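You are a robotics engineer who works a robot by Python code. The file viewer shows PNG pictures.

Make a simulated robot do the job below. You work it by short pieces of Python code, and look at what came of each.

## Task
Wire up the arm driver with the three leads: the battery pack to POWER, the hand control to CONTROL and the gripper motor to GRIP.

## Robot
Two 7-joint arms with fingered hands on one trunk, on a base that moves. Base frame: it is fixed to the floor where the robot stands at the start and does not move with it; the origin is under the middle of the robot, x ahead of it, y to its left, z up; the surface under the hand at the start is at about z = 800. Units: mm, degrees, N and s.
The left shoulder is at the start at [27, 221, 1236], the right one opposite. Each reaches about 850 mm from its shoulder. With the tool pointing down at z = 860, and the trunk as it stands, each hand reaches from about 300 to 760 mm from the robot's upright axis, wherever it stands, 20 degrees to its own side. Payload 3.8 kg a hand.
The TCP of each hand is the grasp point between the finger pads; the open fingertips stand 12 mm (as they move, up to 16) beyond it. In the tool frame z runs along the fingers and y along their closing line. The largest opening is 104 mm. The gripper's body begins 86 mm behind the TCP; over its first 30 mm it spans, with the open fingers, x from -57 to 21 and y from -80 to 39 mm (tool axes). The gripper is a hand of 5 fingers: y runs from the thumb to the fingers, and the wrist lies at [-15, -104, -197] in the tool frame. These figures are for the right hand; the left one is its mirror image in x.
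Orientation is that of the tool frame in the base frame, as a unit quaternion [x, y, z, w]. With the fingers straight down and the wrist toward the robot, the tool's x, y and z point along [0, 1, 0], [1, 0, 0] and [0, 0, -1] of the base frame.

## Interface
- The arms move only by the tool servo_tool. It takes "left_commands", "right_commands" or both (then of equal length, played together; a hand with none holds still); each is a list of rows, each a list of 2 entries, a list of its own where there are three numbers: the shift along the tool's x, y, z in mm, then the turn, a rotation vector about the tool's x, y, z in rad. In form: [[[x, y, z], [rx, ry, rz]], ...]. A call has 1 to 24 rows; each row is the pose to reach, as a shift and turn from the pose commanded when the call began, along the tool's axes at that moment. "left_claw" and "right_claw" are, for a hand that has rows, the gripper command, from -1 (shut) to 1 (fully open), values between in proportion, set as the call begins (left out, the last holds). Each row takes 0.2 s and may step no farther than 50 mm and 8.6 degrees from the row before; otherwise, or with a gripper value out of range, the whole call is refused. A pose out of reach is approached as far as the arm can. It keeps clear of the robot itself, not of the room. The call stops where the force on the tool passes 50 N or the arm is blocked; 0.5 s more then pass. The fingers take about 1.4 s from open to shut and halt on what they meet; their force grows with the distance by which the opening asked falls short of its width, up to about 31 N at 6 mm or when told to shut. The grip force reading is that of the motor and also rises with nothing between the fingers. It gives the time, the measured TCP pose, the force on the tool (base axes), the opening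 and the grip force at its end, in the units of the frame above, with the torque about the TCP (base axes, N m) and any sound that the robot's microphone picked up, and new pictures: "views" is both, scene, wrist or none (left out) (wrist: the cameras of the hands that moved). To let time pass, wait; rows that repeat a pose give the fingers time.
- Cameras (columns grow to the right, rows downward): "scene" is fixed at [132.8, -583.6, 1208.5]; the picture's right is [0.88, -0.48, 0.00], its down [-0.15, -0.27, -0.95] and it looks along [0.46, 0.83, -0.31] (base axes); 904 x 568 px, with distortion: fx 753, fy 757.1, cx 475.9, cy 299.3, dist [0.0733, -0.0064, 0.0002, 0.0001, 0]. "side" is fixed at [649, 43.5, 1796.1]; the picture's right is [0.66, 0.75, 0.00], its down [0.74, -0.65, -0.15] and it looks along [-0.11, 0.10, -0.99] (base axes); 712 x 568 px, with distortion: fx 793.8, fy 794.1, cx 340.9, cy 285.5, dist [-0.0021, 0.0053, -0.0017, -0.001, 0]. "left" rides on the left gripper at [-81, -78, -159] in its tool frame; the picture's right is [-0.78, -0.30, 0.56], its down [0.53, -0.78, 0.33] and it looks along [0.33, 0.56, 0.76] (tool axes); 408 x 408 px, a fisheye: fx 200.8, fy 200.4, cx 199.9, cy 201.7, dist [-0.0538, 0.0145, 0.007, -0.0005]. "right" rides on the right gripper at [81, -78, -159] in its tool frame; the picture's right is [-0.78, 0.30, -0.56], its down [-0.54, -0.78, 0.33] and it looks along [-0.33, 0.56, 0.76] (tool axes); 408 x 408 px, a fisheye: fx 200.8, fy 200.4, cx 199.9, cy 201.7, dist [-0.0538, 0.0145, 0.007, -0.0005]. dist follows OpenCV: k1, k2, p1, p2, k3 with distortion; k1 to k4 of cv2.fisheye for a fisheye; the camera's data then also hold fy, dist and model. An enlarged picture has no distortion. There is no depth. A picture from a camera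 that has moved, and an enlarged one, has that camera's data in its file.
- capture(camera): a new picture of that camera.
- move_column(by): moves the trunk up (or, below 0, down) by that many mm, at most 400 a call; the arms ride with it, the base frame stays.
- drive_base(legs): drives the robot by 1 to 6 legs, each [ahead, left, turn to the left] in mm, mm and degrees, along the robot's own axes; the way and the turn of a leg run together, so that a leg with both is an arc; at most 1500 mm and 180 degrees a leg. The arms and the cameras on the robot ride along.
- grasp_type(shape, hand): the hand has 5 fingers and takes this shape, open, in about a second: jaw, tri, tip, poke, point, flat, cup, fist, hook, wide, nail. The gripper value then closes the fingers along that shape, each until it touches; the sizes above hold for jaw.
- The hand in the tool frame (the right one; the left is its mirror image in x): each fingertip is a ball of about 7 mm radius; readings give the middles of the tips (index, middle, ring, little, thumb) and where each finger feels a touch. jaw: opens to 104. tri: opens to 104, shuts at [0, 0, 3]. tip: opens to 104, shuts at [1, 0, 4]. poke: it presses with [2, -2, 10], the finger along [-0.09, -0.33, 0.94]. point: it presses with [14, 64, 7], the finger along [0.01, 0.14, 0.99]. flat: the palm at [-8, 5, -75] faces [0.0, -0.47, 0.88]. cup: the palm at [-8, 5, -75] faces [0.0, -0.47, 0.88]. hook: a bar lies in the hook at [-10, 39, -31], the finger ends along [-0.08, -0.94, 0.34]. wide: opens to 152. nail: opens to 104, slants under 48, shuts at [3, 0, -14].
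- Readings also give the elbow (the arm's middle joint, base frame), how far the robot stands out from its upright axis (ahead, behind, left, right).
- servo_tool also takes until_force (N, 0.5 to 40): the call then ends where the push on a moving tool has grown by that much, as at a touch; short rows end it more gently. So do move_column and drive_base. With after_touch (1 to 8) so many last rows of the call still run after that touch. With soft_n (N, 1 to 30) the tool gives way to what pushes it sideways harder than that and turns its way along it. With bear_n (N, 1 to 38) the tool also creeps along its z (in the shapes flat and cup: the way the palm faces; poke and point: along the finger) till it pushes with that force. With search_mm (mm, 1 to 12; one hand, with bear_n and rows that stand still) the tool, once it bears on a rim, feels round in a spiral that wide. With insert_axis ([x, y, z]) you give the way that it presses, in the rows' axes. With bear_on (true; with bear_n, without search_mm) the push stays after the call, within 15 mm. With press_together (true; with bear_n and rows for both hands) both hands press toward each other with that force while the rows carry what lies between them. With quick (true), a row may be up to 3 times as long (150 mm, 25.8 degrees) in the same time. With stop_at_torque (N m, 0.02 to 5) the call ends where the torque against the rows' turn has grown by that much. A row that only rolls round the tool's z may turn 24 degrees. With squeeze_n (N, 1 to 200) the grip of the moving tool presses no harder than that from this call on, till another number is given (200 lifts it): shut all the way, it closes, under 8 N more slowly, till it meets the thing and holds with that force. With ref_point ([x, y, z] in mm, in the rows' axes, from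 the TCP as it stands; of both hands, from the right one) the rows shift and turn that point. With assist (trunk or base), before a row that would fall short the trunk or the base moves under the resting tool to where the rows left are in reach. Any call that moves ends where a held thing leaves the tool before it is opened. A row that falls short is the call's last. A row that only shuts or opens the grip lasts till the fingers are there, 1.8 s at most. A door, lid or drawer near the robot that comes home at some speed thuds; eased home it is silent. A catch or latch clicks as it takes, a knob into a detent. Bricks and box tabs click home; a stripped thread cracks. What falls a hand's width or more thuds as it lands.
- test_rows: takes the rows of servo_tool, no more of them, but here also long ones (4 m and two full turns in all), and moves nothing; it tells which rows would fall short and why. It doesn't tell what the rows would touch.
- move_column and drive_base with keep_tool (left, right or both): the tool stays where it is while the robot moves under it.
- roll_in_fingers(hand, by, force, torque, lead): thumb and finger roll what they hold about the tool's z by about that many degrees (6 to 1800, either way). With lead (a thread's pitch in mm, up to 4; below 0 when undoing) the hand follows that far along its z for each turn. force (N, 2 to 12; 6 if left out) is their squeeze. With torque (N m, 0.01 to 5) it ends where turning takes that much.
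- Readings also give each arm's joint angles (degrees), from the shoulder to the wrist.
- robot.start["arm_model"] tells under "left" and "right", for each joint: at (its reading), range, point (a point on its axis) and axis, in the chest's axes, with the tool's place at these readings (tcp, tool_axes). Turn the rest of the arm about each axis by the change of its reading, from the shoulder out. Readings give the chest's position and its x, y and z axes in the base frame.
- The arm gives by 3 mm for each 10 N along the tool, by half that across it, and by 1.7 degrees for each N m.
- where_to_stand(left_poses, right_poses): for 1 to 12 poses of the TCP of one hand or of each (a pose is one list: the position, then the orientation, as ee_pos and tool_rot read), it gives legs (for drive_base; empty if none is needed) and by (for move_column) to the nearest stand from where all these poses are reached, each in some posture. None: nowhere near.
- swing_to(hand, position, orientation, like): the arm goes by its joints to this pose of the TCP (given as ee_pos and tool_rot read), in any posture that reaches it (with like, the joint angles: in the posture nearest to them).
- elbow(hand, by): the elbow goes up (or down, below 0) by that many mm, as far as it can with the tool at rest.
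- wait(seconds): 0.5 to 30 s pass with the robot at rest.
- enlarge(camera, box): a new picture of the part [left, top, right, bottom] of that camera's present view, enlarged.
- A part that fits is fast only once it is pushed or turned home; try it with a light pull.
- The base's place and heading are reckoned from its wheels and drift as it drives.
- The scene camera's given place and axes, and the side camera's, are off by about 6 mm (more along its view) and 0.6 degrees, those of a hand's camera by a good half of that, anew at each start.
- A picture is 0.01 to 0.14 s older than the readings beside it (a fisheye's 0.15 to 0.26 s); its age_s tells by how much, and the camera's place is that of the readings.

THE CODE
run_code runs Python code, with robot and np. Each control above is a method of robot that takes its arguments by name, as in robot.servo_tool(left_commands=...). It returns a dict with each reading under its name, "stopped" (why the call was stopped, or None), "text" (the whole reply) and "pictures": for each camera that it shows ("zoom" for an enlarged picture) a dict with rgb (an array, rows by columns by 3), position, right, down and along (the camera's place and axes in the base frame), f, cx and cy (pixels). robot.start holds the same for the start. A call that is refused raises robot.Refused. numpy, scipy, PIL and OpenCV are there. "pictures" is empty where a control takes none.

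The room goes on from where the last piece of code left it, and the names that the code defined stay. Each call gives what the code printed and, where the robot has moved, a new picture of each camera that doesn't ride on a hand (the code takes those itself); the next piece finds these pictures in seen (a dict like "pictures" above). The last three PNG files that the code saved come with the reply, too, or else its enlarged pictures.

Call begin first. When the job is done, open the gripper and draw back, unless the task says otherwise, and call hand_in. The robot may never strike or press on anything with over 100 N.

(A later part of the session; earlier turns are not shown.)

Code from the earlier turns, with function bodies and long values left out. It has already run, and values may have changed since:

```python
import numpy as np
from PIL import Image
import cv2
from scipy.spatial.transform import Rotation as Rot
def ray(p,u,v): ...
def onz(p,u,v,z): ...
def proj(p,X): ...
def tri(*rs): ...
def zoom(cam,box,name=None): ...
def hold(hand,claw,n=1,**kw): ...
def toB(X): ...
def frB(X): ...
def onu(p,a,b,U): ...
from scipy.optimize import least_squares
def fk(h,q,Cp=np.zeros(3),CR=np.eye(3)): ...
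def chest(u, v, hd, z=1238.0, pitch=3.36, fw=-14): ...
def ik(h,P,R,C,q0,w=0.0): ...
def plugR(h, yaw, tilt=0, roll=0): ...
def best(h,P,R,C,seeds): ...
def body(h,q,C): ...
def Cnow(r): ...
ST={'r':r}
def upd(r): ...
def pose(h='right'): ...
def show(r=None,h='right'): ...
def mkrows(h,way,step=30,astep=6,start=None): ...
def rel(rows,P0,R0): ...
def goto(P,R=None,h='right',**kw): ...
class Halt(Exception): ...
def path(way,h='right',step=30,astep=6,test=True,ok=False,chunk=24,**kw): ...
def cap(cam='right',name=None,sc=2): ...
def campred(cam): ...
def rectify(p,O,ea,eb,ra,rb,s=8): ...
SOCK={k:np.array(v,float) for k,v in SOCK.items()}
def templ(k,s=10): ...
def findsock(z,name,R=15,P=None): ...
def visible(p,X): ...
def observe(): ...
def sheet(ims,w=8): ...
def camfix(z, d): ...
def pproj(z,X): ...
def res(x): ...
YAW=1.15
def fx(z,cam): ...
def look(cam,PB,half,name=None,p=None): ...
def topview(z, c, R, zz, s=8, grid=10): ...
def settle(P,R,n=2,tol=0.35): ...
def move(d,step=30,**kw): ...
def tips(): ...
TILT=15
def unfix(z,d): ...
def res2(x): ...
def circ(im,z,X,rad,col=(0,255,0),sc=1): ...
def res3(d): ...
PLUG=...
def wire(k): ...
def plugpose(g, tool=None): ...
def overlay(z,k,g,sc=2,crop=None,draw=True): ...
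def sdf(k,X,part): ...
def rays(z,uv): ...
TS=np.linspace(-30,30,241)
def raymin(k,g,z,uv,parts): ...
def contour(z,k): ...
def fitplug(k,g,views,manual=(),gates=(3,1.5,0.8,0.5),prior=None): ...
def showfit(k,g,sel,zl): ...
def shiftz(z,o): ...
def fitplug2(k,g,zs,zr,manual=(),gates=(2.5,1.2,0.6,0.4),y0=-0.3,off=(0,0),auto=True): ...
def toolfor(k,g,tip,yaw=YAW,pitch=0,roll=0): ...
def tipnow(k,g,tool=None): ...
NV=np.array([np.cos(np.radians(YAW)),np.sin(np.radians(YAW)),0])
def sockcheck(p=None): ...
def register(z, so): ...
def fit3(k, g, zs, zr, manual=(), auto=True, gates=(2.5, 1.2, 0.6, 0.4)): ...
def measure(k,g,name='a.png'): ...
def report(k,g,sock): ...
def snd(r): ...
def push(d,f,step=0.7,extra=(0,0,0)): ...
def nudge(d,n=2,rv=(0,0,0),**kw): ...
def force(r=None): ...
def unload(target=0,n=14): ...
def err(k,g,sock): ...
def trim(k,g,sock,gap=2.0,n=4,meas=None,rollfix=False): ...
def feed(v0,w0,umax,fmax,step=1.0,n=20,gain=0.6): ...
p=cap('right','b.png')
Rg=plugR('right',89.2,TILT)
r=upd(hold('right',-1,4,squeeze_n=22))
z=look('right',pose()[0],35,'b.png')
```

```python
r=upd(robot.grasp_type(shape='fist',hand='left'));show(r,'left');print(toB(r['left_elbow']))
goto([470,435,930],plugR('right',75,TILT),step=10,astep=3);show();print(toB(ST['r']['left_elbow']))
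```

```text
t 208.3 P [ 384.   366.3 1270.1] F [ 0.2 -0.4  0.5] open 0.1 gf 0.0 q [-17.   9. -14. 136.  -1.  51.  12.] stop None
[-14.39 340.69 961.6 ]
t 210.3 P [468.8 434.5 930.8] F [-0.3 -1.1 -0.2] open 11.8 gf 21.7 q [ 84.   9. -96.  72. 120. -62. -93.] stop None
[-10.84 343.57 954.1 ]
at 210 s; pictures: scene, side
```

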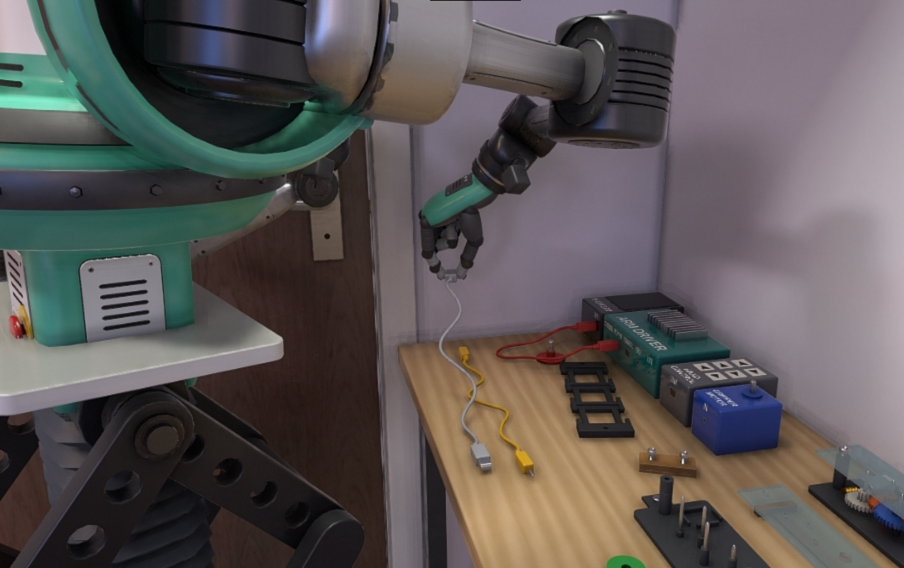

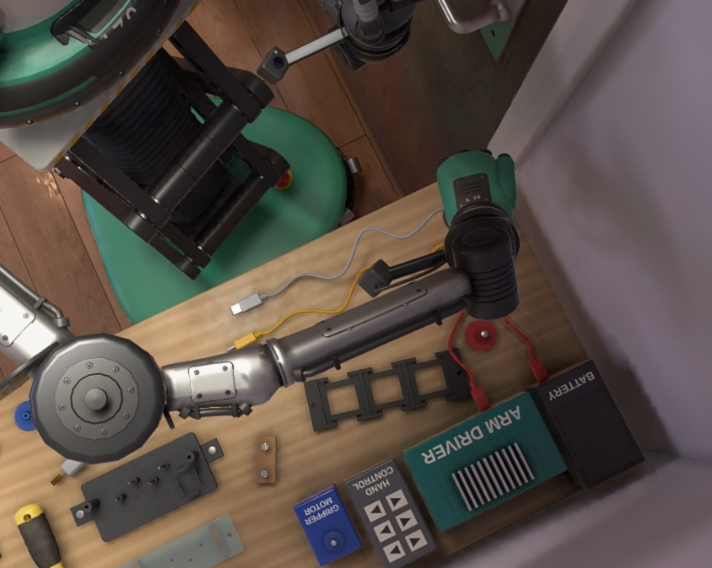

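```python
path([([555,400,935],plugR('right',50,TILT)),([625,345,905],plugR('right',15,TILT)),([640,334,868],plugR('right',YAW,TILT))],step=12,astep=4);show()
upd(robot.wait(seconds=0.5));p=cap('right','b.png');so=sockcheck(p)
g=np.array([4.5,0.5,-6.5,-4,0,2.]);C=plugpose(g)[0]
zs=look('scene',C+[6,0,0],24);zr=register(look('right',C,26,None,p),so)
Image.fromarray(np.concatenate([overlay(zs,'gry',g,1,draw=False),overlay(zs,'gry',g,1)],0)).save('a.png')
Image.fromarray(np.concatenate([overlay(zr,'gry',g,2,draw=False),overlay(zr,'gry',g,2)],1)).save('c.png')
```

```text
t 215.0 P [640.4 333.8 867.5] F [-0.2 -0.6 -0.9] open 13.0 gf 22.1 q [  94.   29. -121.   90.   68.  -22.    8.] stop None
GRIP [ 0.  -1.3  1.1] 0.73
LIFT [ 0.  -1.2  1.4] 0.73
reg [-0.7   1.08 -0.5 ]
at 216 s; pictures: scene, side, b.png, a.png, c.png
```

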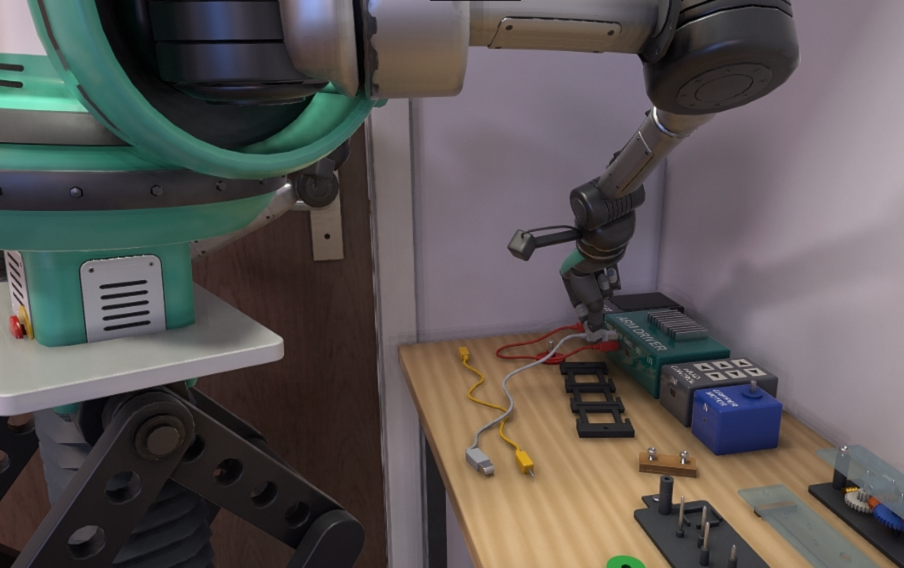

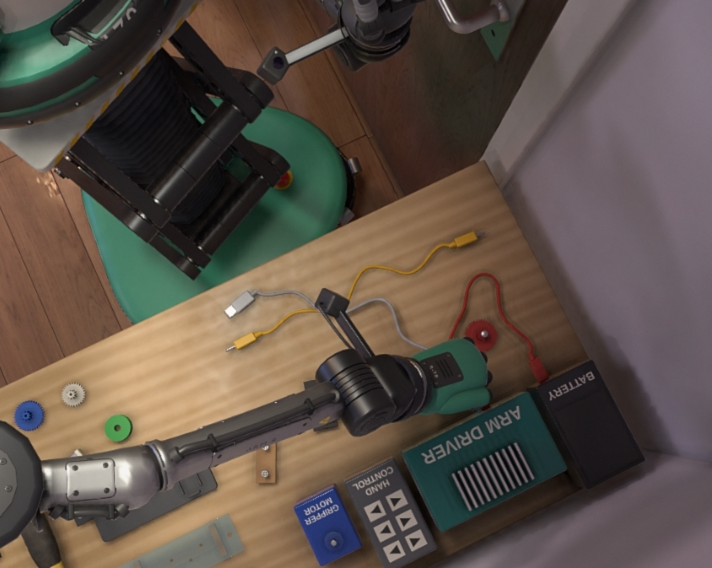

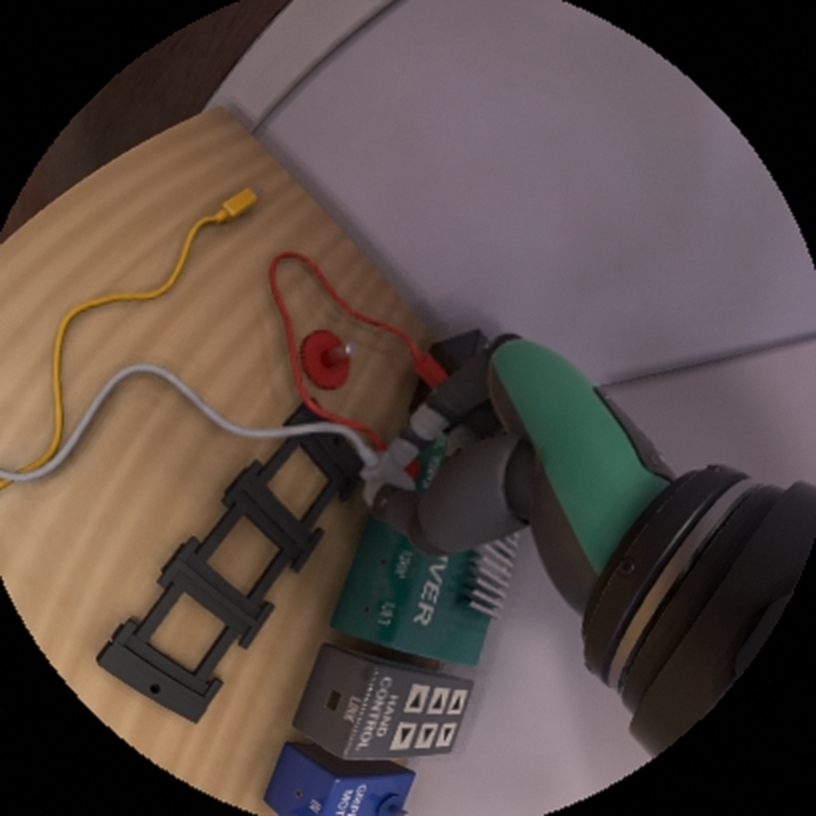

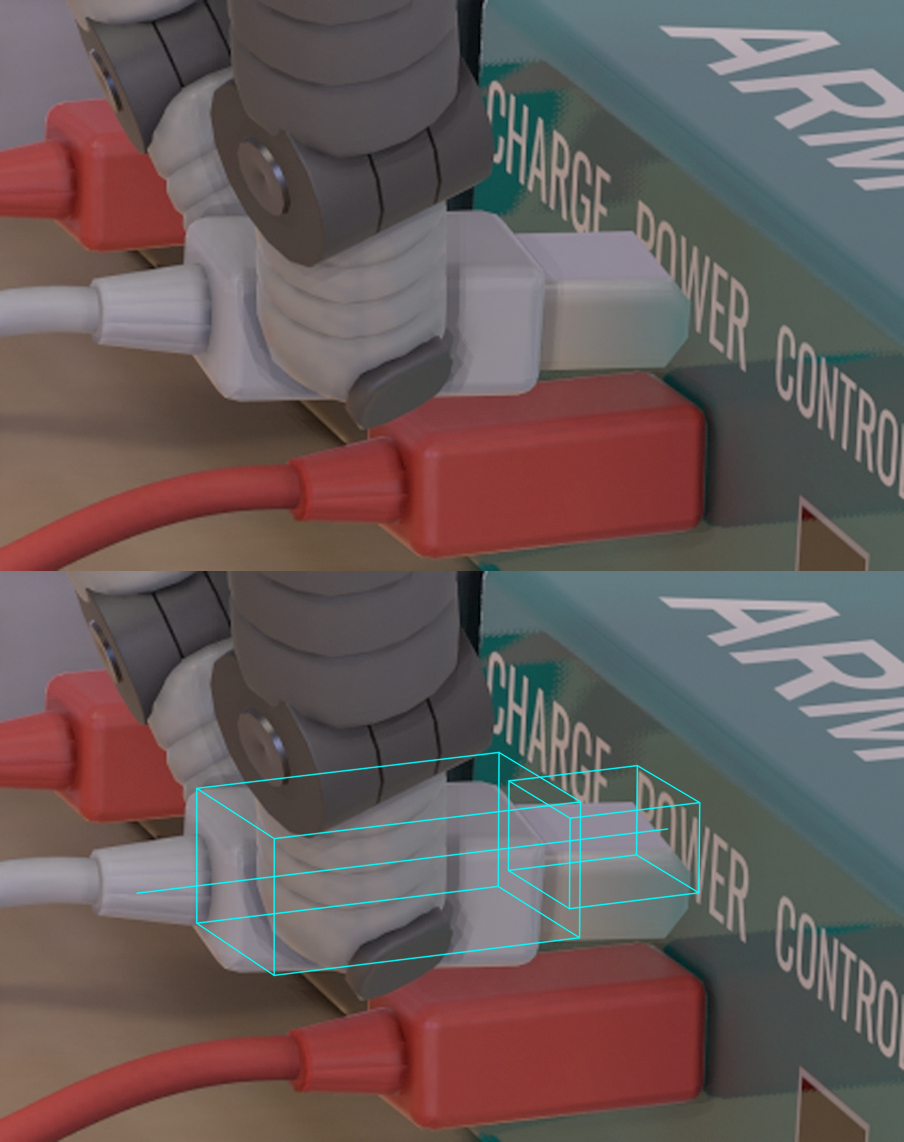

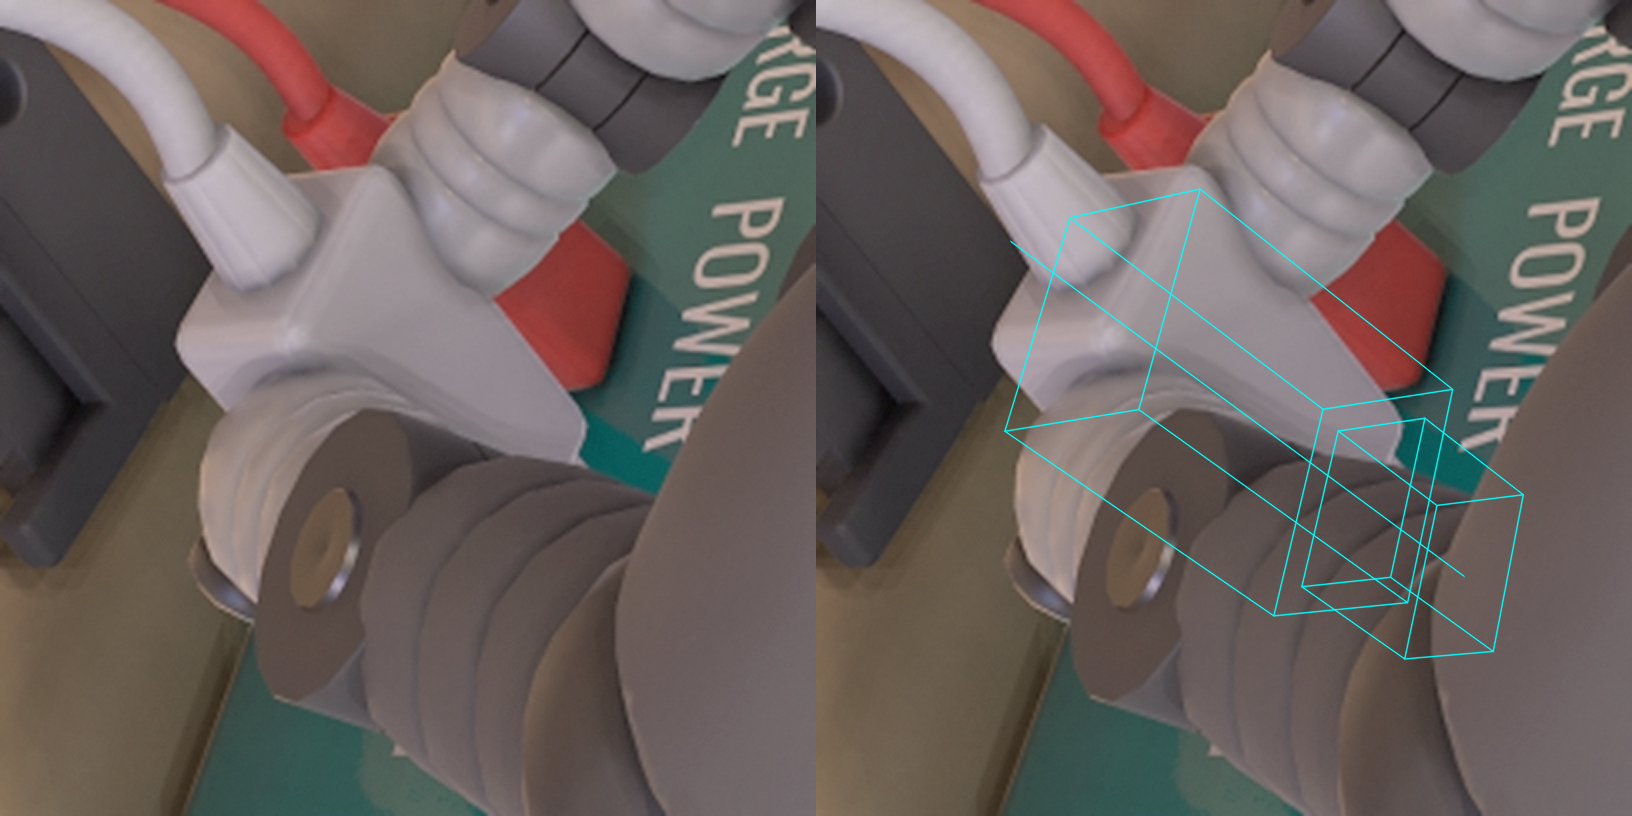

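```python
PLUG['gry'].update(pl=12,tipx=2.0)
def tipnow(k,g,tool=None):
    C,M=plugpose(g,tool);return C+M@[PLUG[k]['L']/2+PLUG[k]['pl']+PLUG[k].get('tipx',0),0,0],Rot.from_matrix(M).as_euler('xyz',degrees=True)
def toolfor(k,g,tip,yaw=YAW,pitch=0,roll=0):
    M=Rot.from_euler('xyz',[roll,pitch,yaw],degrees=True).as_matrix()
    N=M@Rot.from_euler('xyz',g[3:6],degrees=True).as_matrix().T
    C=np.array(tip,float)-M@[PLUG[k]['L']/2+PLUG[k]['pl']+PLUG[k].get('tipx',0),0,0]
    return C-N@g[:3],N@plugR('right',0,TILT)
h2=lambda L:(np.array(L,float)+0.5)/2-0.5
man=[(zs,[(186,235),(192,219),(215,214),(470,211),(495,213),(510,228),(535,391),(490,396),(300,400),(250,401),(228,397),(205,368)],'b',2),
(zs,[(540,233),(625,231),(560,370),(660,368),(655,255)],'p',2),(zs,[(110,276),(170,267),(110,346),(180,352)],'c',1),
(zr,h2([(320,172),(365,167),(515,326),(560,384),(586,430),(582,452),(200,293),(185,318),(176,345),(195,382),(215,405)]),'b',2),(zr,h2([(250,143),(275,167),(180,214),(200,246)]),'c',1)]
g,im=fit3('gry',np.array([3,0.5,-7,0,3,-10.]),zs,zr,manual=man,auto=False,gates=(6,2,1))
Image.fromarray(im).save('a.png');report('gry',g,'CONTROL')
for z,uv,p_,w in man: print(raymin('gry',g,z,uv,p_))
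```

```text
fit [ 2.58  1.43 -7.96 -1.85  1.59 -9.98 -0.27  0.4 ] n [12, 5, 4, 11, 4] rms 0.22
tip-hole: along -17.05 left -5.13 up 29.26 roll,pitch,yaw [-1.92  1.26 -9.86]
[-0.05  0.01  0.09  0.06 -0.12 -0.24  0.02 -0.06  0.05  0.08 -0.27 -0.39]
[ 0.2   0.24  0.03 -0.02 -0.45]
[-0.08 -0.03  0.32  0.16]
[-0.35 -0.47 -0.48 -0.55 -0.44 -0.08  0.05  0.1   0.03  0.39  0.4 ]
[-0.04 -0.09  0.49  0.5 ]
at 216 s; pictures: a.png
```

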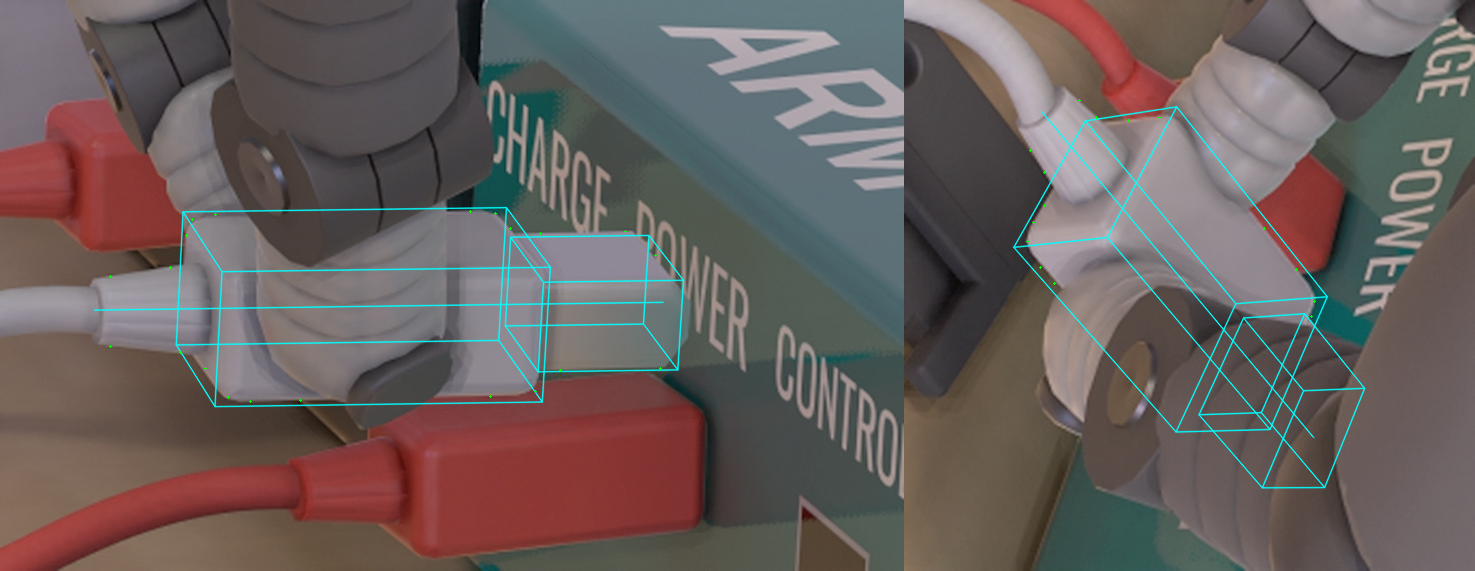

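```python
PLUG['gry'].update(pl=10.7,tipx=2.1,r=1.8,c0=4.0,ph=8.2,pw=12.2)
from scipy.ndimage import map_coordinates
def edgepts(k,g,z,rng_mm):
    H,W=z['rgb'].shape[:2];st=8 if H>500 else 6
    yy,xx=np.mgrid[0:H:st,0:W:st];uv=np.c_[xx.ravel(),yy.ravel()]
    C,M=plugpose(g,z['tool']);o,d=rays(z,uv);t0=d@(C-o);ts=np.linspace(-26,26,79)
    X=(o+d[:,None]*(t0[:,None]+ts)[...,None]-C)@M
    S=np.min([sdf(k,X,p) for p in 'bcp'],0).min(1).reshape(yy.shape)
    gy,gx=np.gradient(S,st);m=np.abs(S)<0.55*st*np.hypot(gx,gy).clip(1e-3)
    n=np.c_[gx[m],gy[m]];gn=np.linalg.norm(n,axis=1,keepdims=True).clip(1e-3);n/=gn
    P=np.c_[xx[m],yy[m]]-n*S[m][:,None]/gn
    o,d=rays(z,P);t0=d@(C-o);X=(o+d[:,None]*(t0[:,None]+TS)[...,None]-C)@M
    Q=X[np.arange(len(P)),np.min([sdf(k,X,p) for p in 'bcp'],0).argmin(1)]
    xp=-g[0]+1;L=PLUG[k]['L']/2
    if z['cam']=='scene': keep=((Q[:,0]<xp-9.5)|(Q[:,0]>xp+11.5)|((Q[:,2]<-3)&(Q[:,0]<xp-4)))&(Q[:,0]>-L-8)&(Q[:,0]<min(L+PLUG[k]['pl']-1,XMAX[0]))
    else: keep=((Q[:,0]<-L+2)&(Q[:,0]>-L-7.5)&~((Q[:,2]>4)&(Q[:,1]>4)))|((Q[:,0]>xp+7)&(Q[:,0]<L)&(Q[:,1]>PLUG[k]['W']/2-2.5)&(Q[:,2]>0))|((Q[:,0]<-L+5)&(Q[:,0]>-L)&(Q[:,1]<-4)&(Q[:,2]<0))
    P,n=P[keep],n[keep];ppm=z['f']/np.linalg.norm(C-o);s=np.arange(-rng_mm*ppm,rng_mm*ppm,0.5)
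    G=P[:,None]+n[:,None]*s[None,:,None];f=cv2.GaussianBlur(np.log(z['rgb'].astype(np.float32)+10),(0,0),1.2)
    prof=np.stack([map_coordinates(f[...,c],[G[...,1],G[...,0]],order=1,mode='nearest') for c in range(3)],-1)
    D=np.gradient(prof,axis=1);mag=np.linalg.norm(D,axis=2)+2*np.linalg.norm(D-D.mean(2,keepdims=True),axis=2)
    mag*=np.exp(-0.5*(s/(rng_mm*ppm))**2);j=mag.argmax(1);ok=(j>0)&(j<len(s)-1)&(mag.max(1)>0.02)
    return G[np.arange(len(P)),j][ok]
XMAX=[99]
def fit4(k,g,zs,zr,ranges=(2.5,1.5,0.8,0.5)):
    g0=g.copy();x=np.r_[g0,0,0]
    for rg in ranges:
        sel=[(z,edgepts(k,x[:6],shiftz(z,x[6:]) if z is zr else z,rg),'bcp',1) for z in (zs,zr)]
        def f(x):
            e=np.concatenate([raymin(k,x[:6],shiftz(z,x[6:]) if z is zr else z,uv,p)*w for z,uv,p,w in sel]);c=rg/3
            e=np.sign(e)*c*np.sqrt(np.log1p((e/c)**2))
            return np.r_[e,(x[:6]-g0)*np.array([.03,.1,.03,.02,.02,.02]),x[6:]*0.5]
        s=least_squares(f,x,x_scale=[1,1,1,4,4,4,1,1],max_nfev=15);x=s.x
    print('fit',x,'n',[len(a[1]) for a in sel],'rms',np.sqrt(np.mean(s.fun[:-8]**2)).round(2))
    zr2=shiftz(zr,x[6:]);sel=[(zr2 if z is zr else z,a,b,c) for z,a,b,c in sel]
    return x[:6],showfit(k,x[:6],sel,[zs,zr2])
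def measure2(k,g,name='a.png'):
    global zs,zr
    upd(robot.wait(seconds=0.5));p=cap('right');so=sockcheck(p);C=plugpose(g)[0]
    zs=look('scene',C+[7,0,0],24);zr=register(look('right',C,26,None,p),so)
    g,im=fit4(k,g,zs,zr);Image.fromarray(im).save(name);return g
g,im=fit4('gry',g,zs,zr);Image.fromarray(im).save('b.png');report('gry',g,'CONTROL')
P,R=toolfor('gry',g,SOCK['CONTROL']-10*NV+[0,-1.5,0]);print(P)
goto(P+[-3,0,25],R,step=5,astep=3);r=goto(P,R,step=3,until_force=3);show()
g=measure2('gry',g);report('gry',g,'CONTROL')
```

```text
fit [  2.58   1.56  -7.98  -1.59   0.94 -10.43  -0.32   0.26] n [95, 45] rms 0.07
tip-hole: along -18.27 left -4.99 up 29.57 roll,pitch,yaw [ -1.65   0.61 -10.3 ]
[648.24 331.93 837.55]
t 219.0 P [647.1 332.9 835.9] F [-0.8 -0.2  0.2] open 12.8 gf 22.0 q [  90.   28. -122.   82.   95.  -16.  -30.] stop None
GRIP [ 0.   0.1 -1.1] 0.72
LIFT [ 0.  -0.1 -0.8] 0.74
reg [0.47 0.21 0.48]
fit [ 2.31 -0.33 -7.57 -2.45  1.81 -4.84 -0.1  -0.06] n [86, 47] rms 0.06
tip-hole: along -11.25 left 0.13 up -1.54 roll,pitch,yaw [-1.27  0.72  5.57]
at 220 s; pictures: scene, side, b.png, a.png
```

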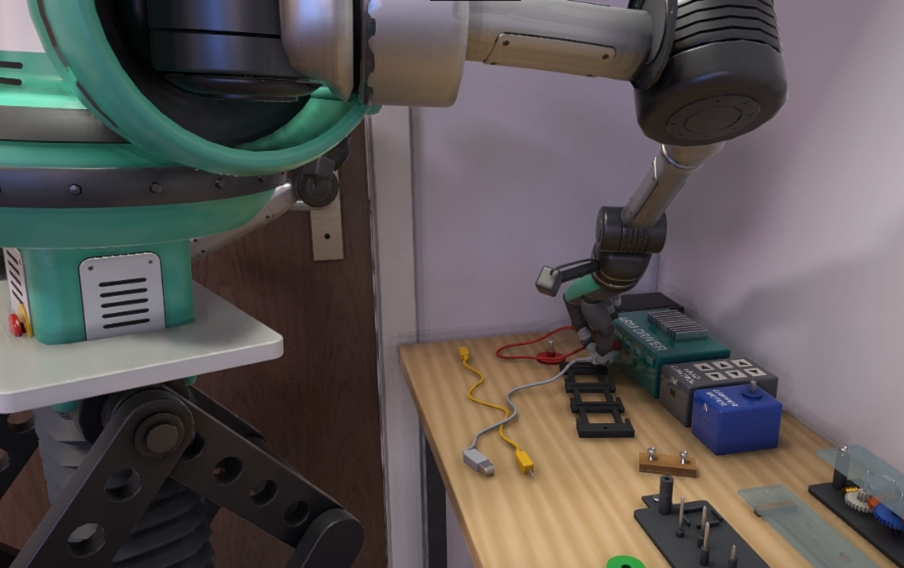

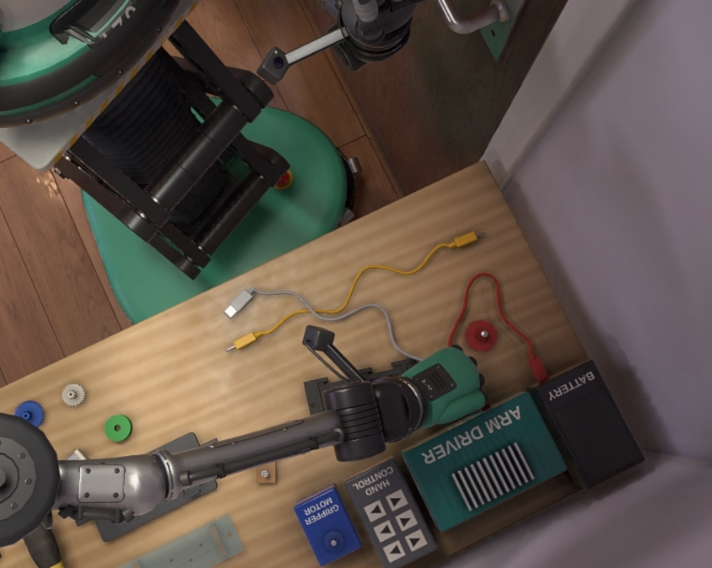

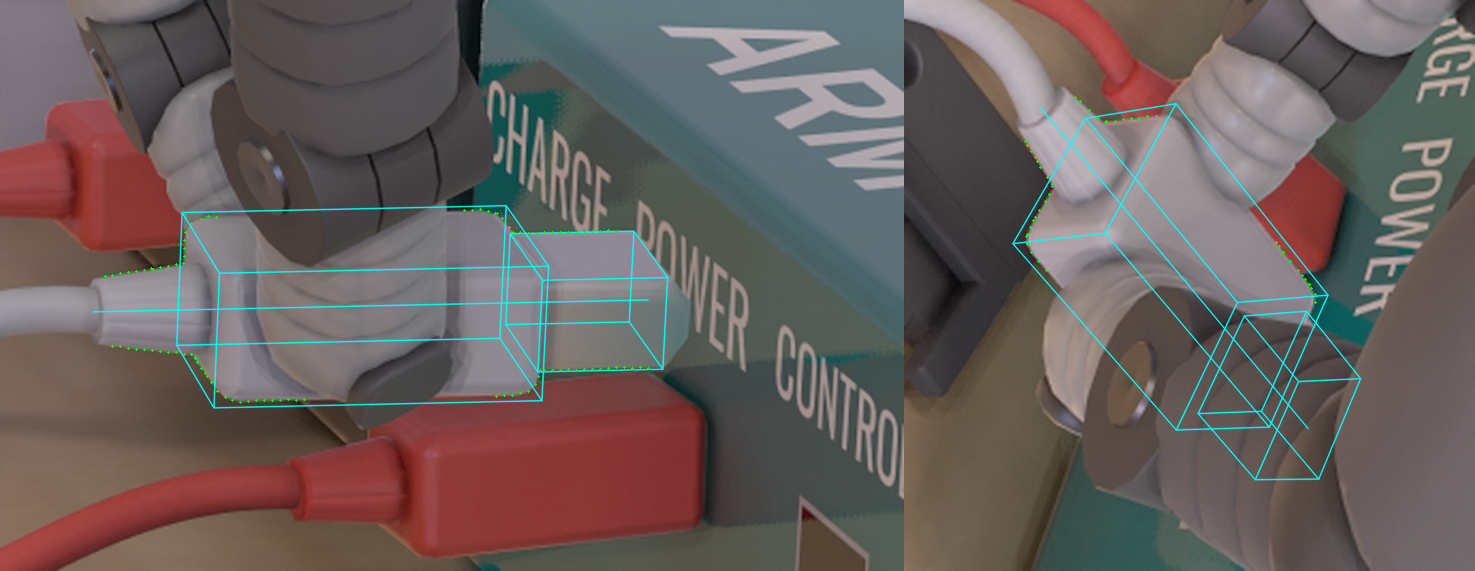

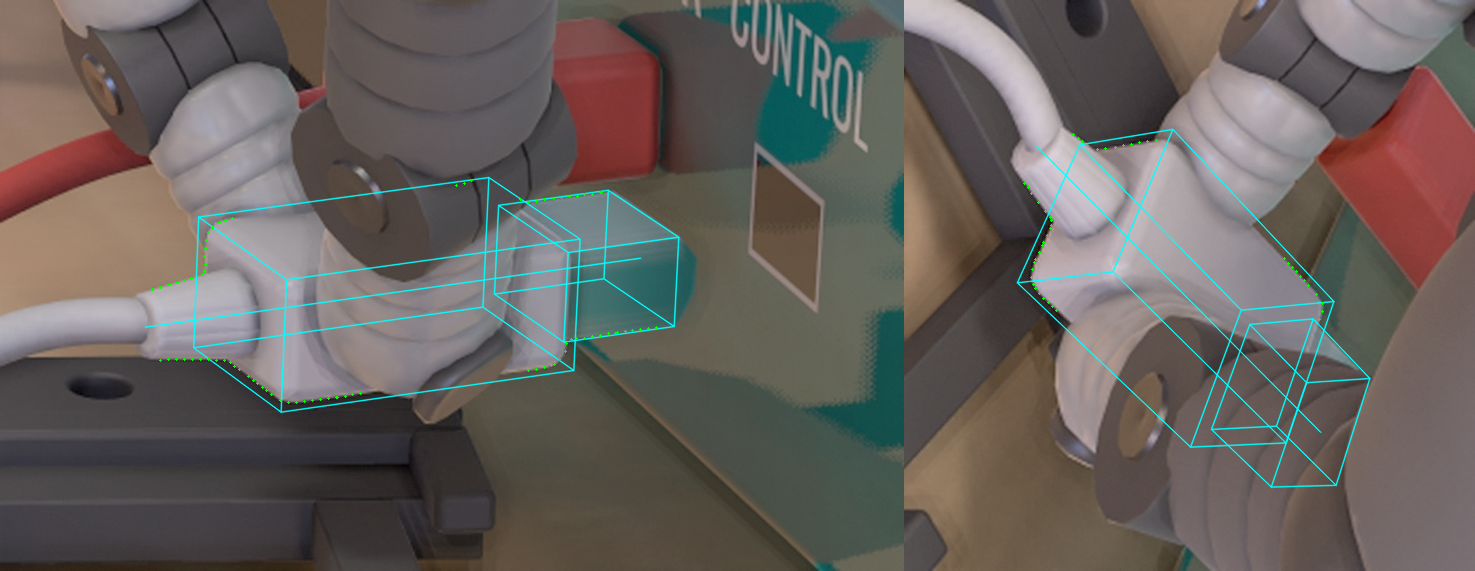

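```python
P,R=toolfor('gry',g,SOCK['CONTROL']-4*NV,yaw=YAW+1);r=goto(P,R,step=3,until_force=3);show()
g=trim('gry',g,'CONTROL',gap=2,n=4,meas=measure2,rollfix=True);show();print(ST['r'].get('right_touch'))
```

```text
t 220.7 P [654.  335.5 837.8] F [ 0.1 -0.1  0.5] open 12.8 gf 22.0 q [  91.   28. -123.   83.   81.  -14.  -12.] stop None
GRIP [ 0.  -0.1  0.7] 0.68
LIFT [ 0.  -0.2  0.9] 0.7
reg [-0.26  0.06 -0.54]
fit [ 2.98 -0.71 -7.97 -3.04  1.07 -2.47 -0.28 -0.14] n [81, 43] rms 0.07
tip-hole: along -3.18 left 1.18 up 0.10 roll,pitch,yaw [-0.63 -0.37  3.32]
GRIP [ 0.   0.3 -0.8] 0.68
LIFT [ 0.   0.1 -0.8] 0.68
LINK [ 0.  -0.2 -0.9] 0.83
reg [0.67 0.03 0.22]
fit [ 4.1   1.74 -8.06 -3.15  1.35 -1.19  0.39  0.22] n [85, 45] rms 0.06
tip-hole: along -1.78 left 0.20 up -0.73 roll,pitch,yaw [-0.68 -0.23  1.72]
GRIP [ 0.  -0.3  0. ] 0.67
LIFT [ 0.  -0.4  0.2] 0.66
LINK [ 0.  -0.2  0.7] 0.79
reg [-0.16  0.32 -0.16]
fit [ 3.61  1.1  -7.89 -3.33  1.51 -0.7  -0.25  0.05] n [84, 39] rms 0.05
tip-hole: along -2.07 left 0.17 up 0.37 roll,pitch,yaw [-1.08 -0.35  0.67]
t 223.6 P [654.7 334.1 837.6] F [ 0.  -0.2  0.4] open 12.8 gf 22.0 q [  89.   29. -120.   84.   65.  -17.    4.] stop None
[[2.0, 8.0, 3.1], None, None, None, [1.1, -7.3, 2.5]]
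at 224 s; pictures: scene, side, a.png
```

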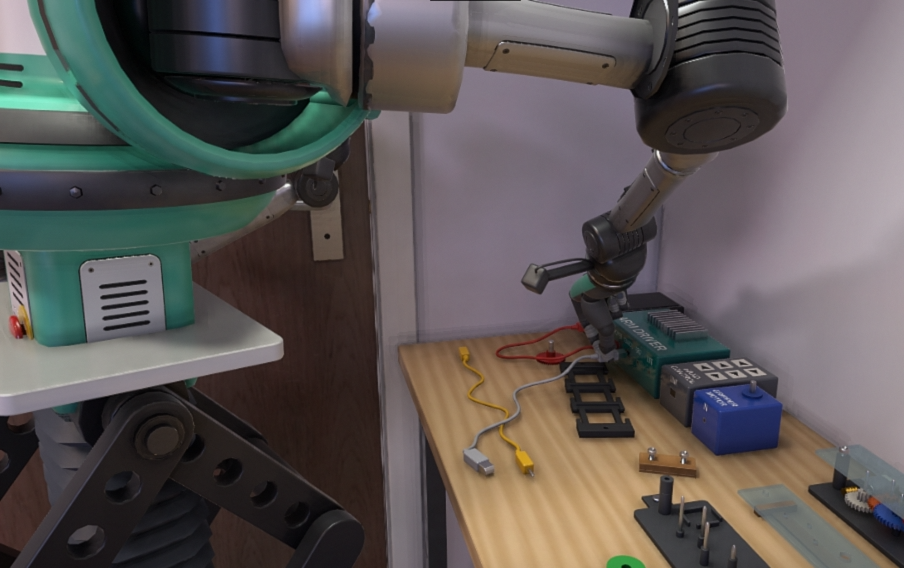

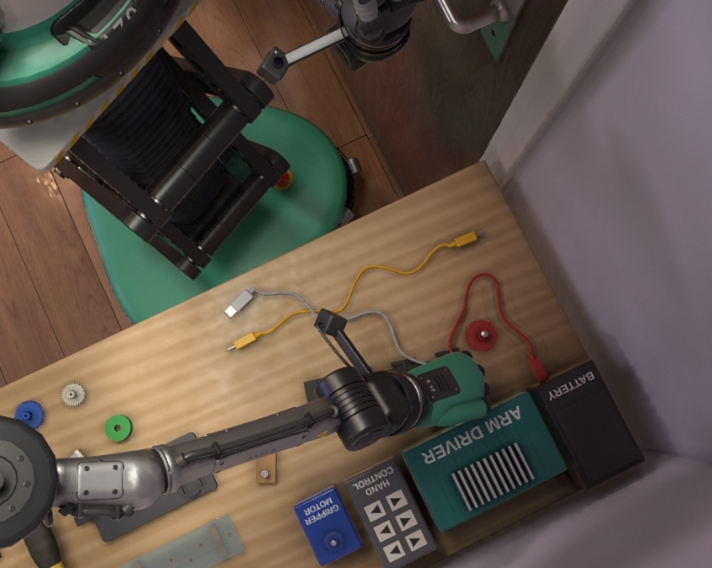

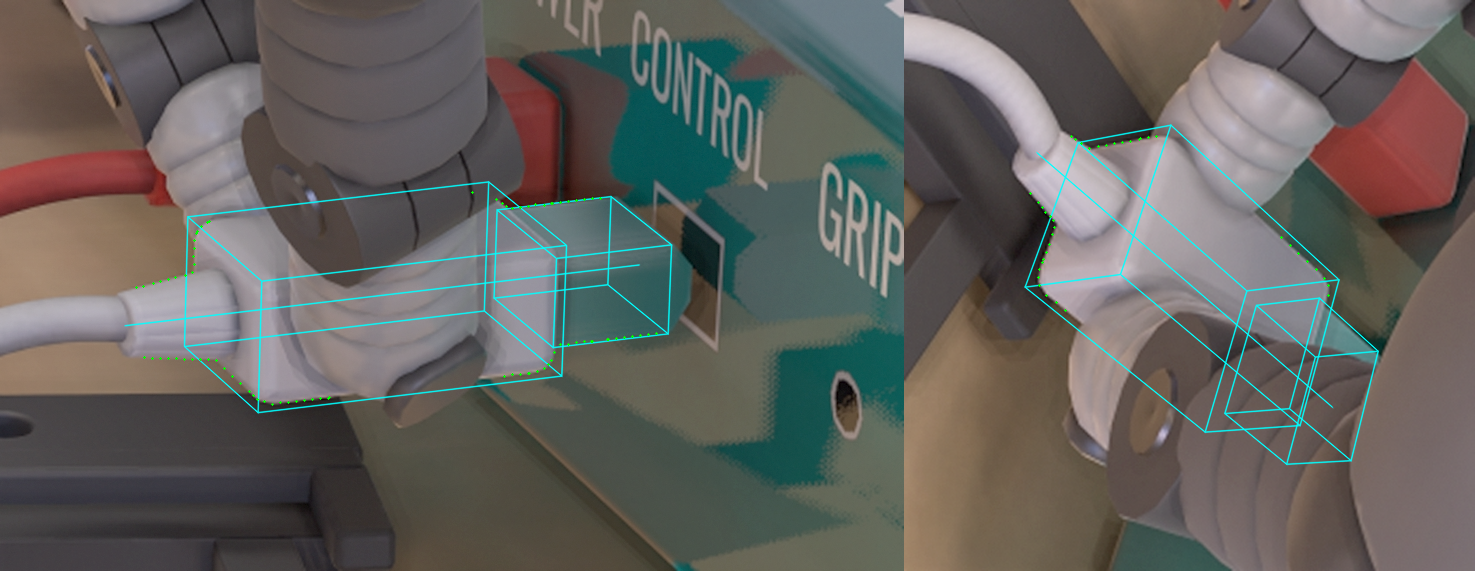

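```python
feed(334.3,837.3,662,6,n=12)
XMAX[0]=19
g=measure2('gry',g);report('gry',g,'CONTROL');show();print(ST['r'].get('right_touch'))
```

```text
[657.  335.6 837.6] [ 0.1 -0.1 -0.7] 21.6
[657.4 334.  838. ] [-0.1 -0.4 -0.1] 21.5
[656.6 333.8 837.8] [-0.1  0.2  0.2] 22.0
[658.9 335.5 836.4] [-1.  -0.2 -0.6] 22.1
[658.2 333.9 837.1] [-0.4 -0.4 -0.3] 22.0
[660.  333.5 838.3] [-1.5 -1.  -0.4] 22.2
[659.9 334.4 836.7] [-3.  -1.   0.2] 21.9
[660.2 334.3 837.3] [-3.3 -0.7 -0.3] 22.1
[660.6 334.  837.3] [-4.  -0.6  0.5] 21.6
[662.8 334.8 838.5] [-3.  -0.1 -0.5] 22.1
GRIP [0.  0.1 0.1] 0.68
LIFT [0.  0.  0.3] 0.7
LINK [0.  0.  0.6] 0.8
reg [ 0.07  0.01 -0.4 ]
fit [ 4.11  0.66 -8.74 -2.68  3.89  0.68 -0.21  0.26] n [76, 43] rms 0.05
tip-hole: along 6.58 left 1.01 up -0.56 roll,pitch,yaw [-0.49  1.98  2.25]
t 231.4 P [662.8 334.8 838.6] F [-2.8 -0.6 -0.4] open 12.8 gf 22.3 q [  90.   28. -121.   82.   70.  -16.    0.] stop None
[[-0.1, 7.8, 3.3], None, None, None, [-0.4, -7.6, 2.6]]
at 231 s; pictures: scene, side, a.png
```

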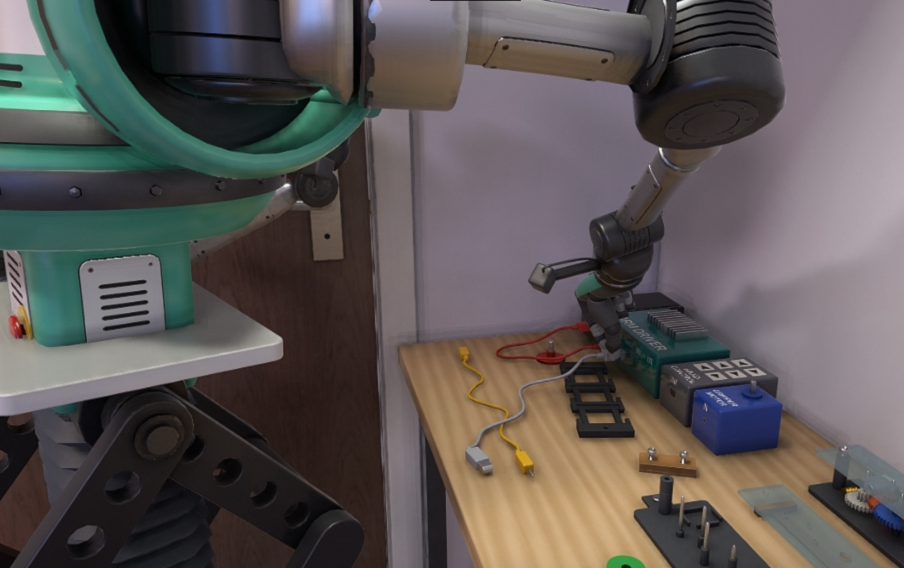

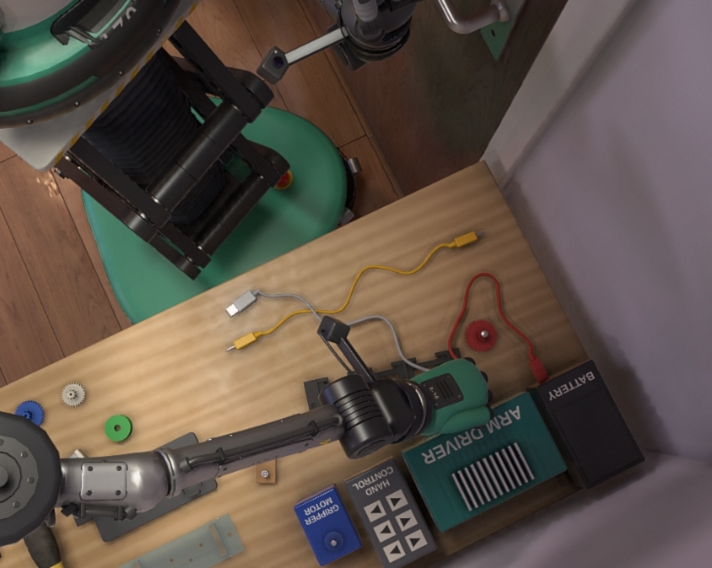

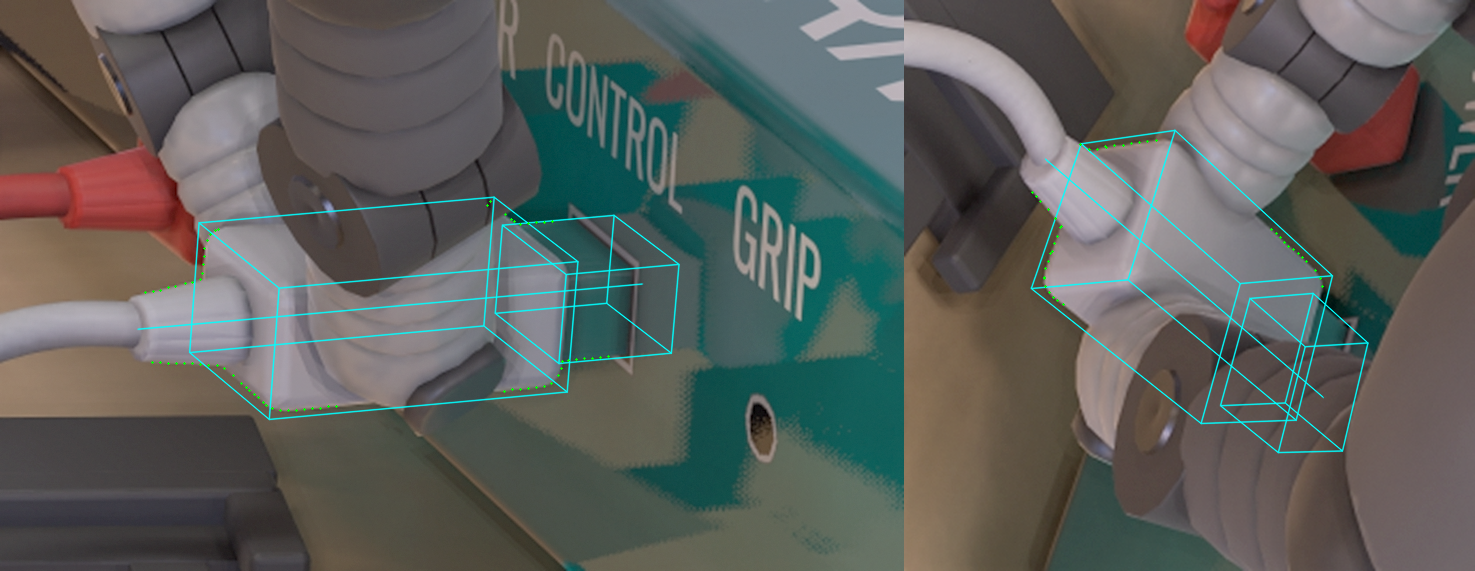

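```python
feed(335.2,837.6,674,14,step=1.2,n=22)
XMAX[0]=13
g=measure2('gry',g);report('gry',g,'CONTROL');show();print(ST['r'].get('right_touch'))
```

```text
[663.2 334.8 835.9] [-2.8  0.  -0.2] 22.1
[663.2 334.4 838.3] [-3.3 -0.4  0.1] 21.9
[664.  334.9 837.5] [-4.8 -0.3 -0. ] 21.6
[664.1 335.6 836.6] [-6.2 -0.   0.3] 22.6
[665.  334.6 838.5] [-7.2 -0.2  0.3] 21.7
[665.4 334.5 838.6] [-8.5  0.3  0.5] 21.9
[666.7 335.1 838.7] [-9.3 -0.2  0.7] 21.9
[666.1 335.6 837.8] [-10.6   0.4   1.3] 22.2
>> heard: snap
[668.5 332.9 837.4] [-7.8  0.5  0.6] 22.1
[669.  334.8 836. ] [-9.1  0.   1.9] 22.0
[669.  334.8 836.2] [-8.7  0.3  0.4] 21.7
[670.1 335.7 837.3] [-9.   0.2 -1.2] 21.4
[670.4 335.8 837.5] [-10.7   0.8  -1.5] 21.9
[670.6 335.7 837.5] [-12.2   1.9  -0.7] 22.3
[670.8 335.8 837.6] [-13.6   2.3  -0.9] 22.3
[671.  335.7 837.7] [-15.9   2.7  -2.2] 22.1
GRIP [ 0.  -0.4  0.2] 0.69
LIFT [ 0.  -0.5  0.4] 0.75
LINK [ 0.  -0.3  0.6] 0.79
reg [-0.2   0.39 -0.19]
fit [ 2.8   0.23 -7.61 -2.66  4.26 -0.61 -0.24  0.13] n [54, 35] rms 0.04
tip-hole: along 13.40 left 0.71 up -0.79 roll,pitch,yaw [-0.16  2.78  1.27]
t 243.6 P [671.  335.6 837.7] F [-16.3   3.   -1. ] open 13.1 gf 22.2 q [  90.   27. -122.   80.   81.  -14.   -9.] stop None
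[[0.8, 7.5, 3.1], None, None, None, [1.2, -8.2, 2.3]]
at 244 s; pictures: scene, side, a.png
```

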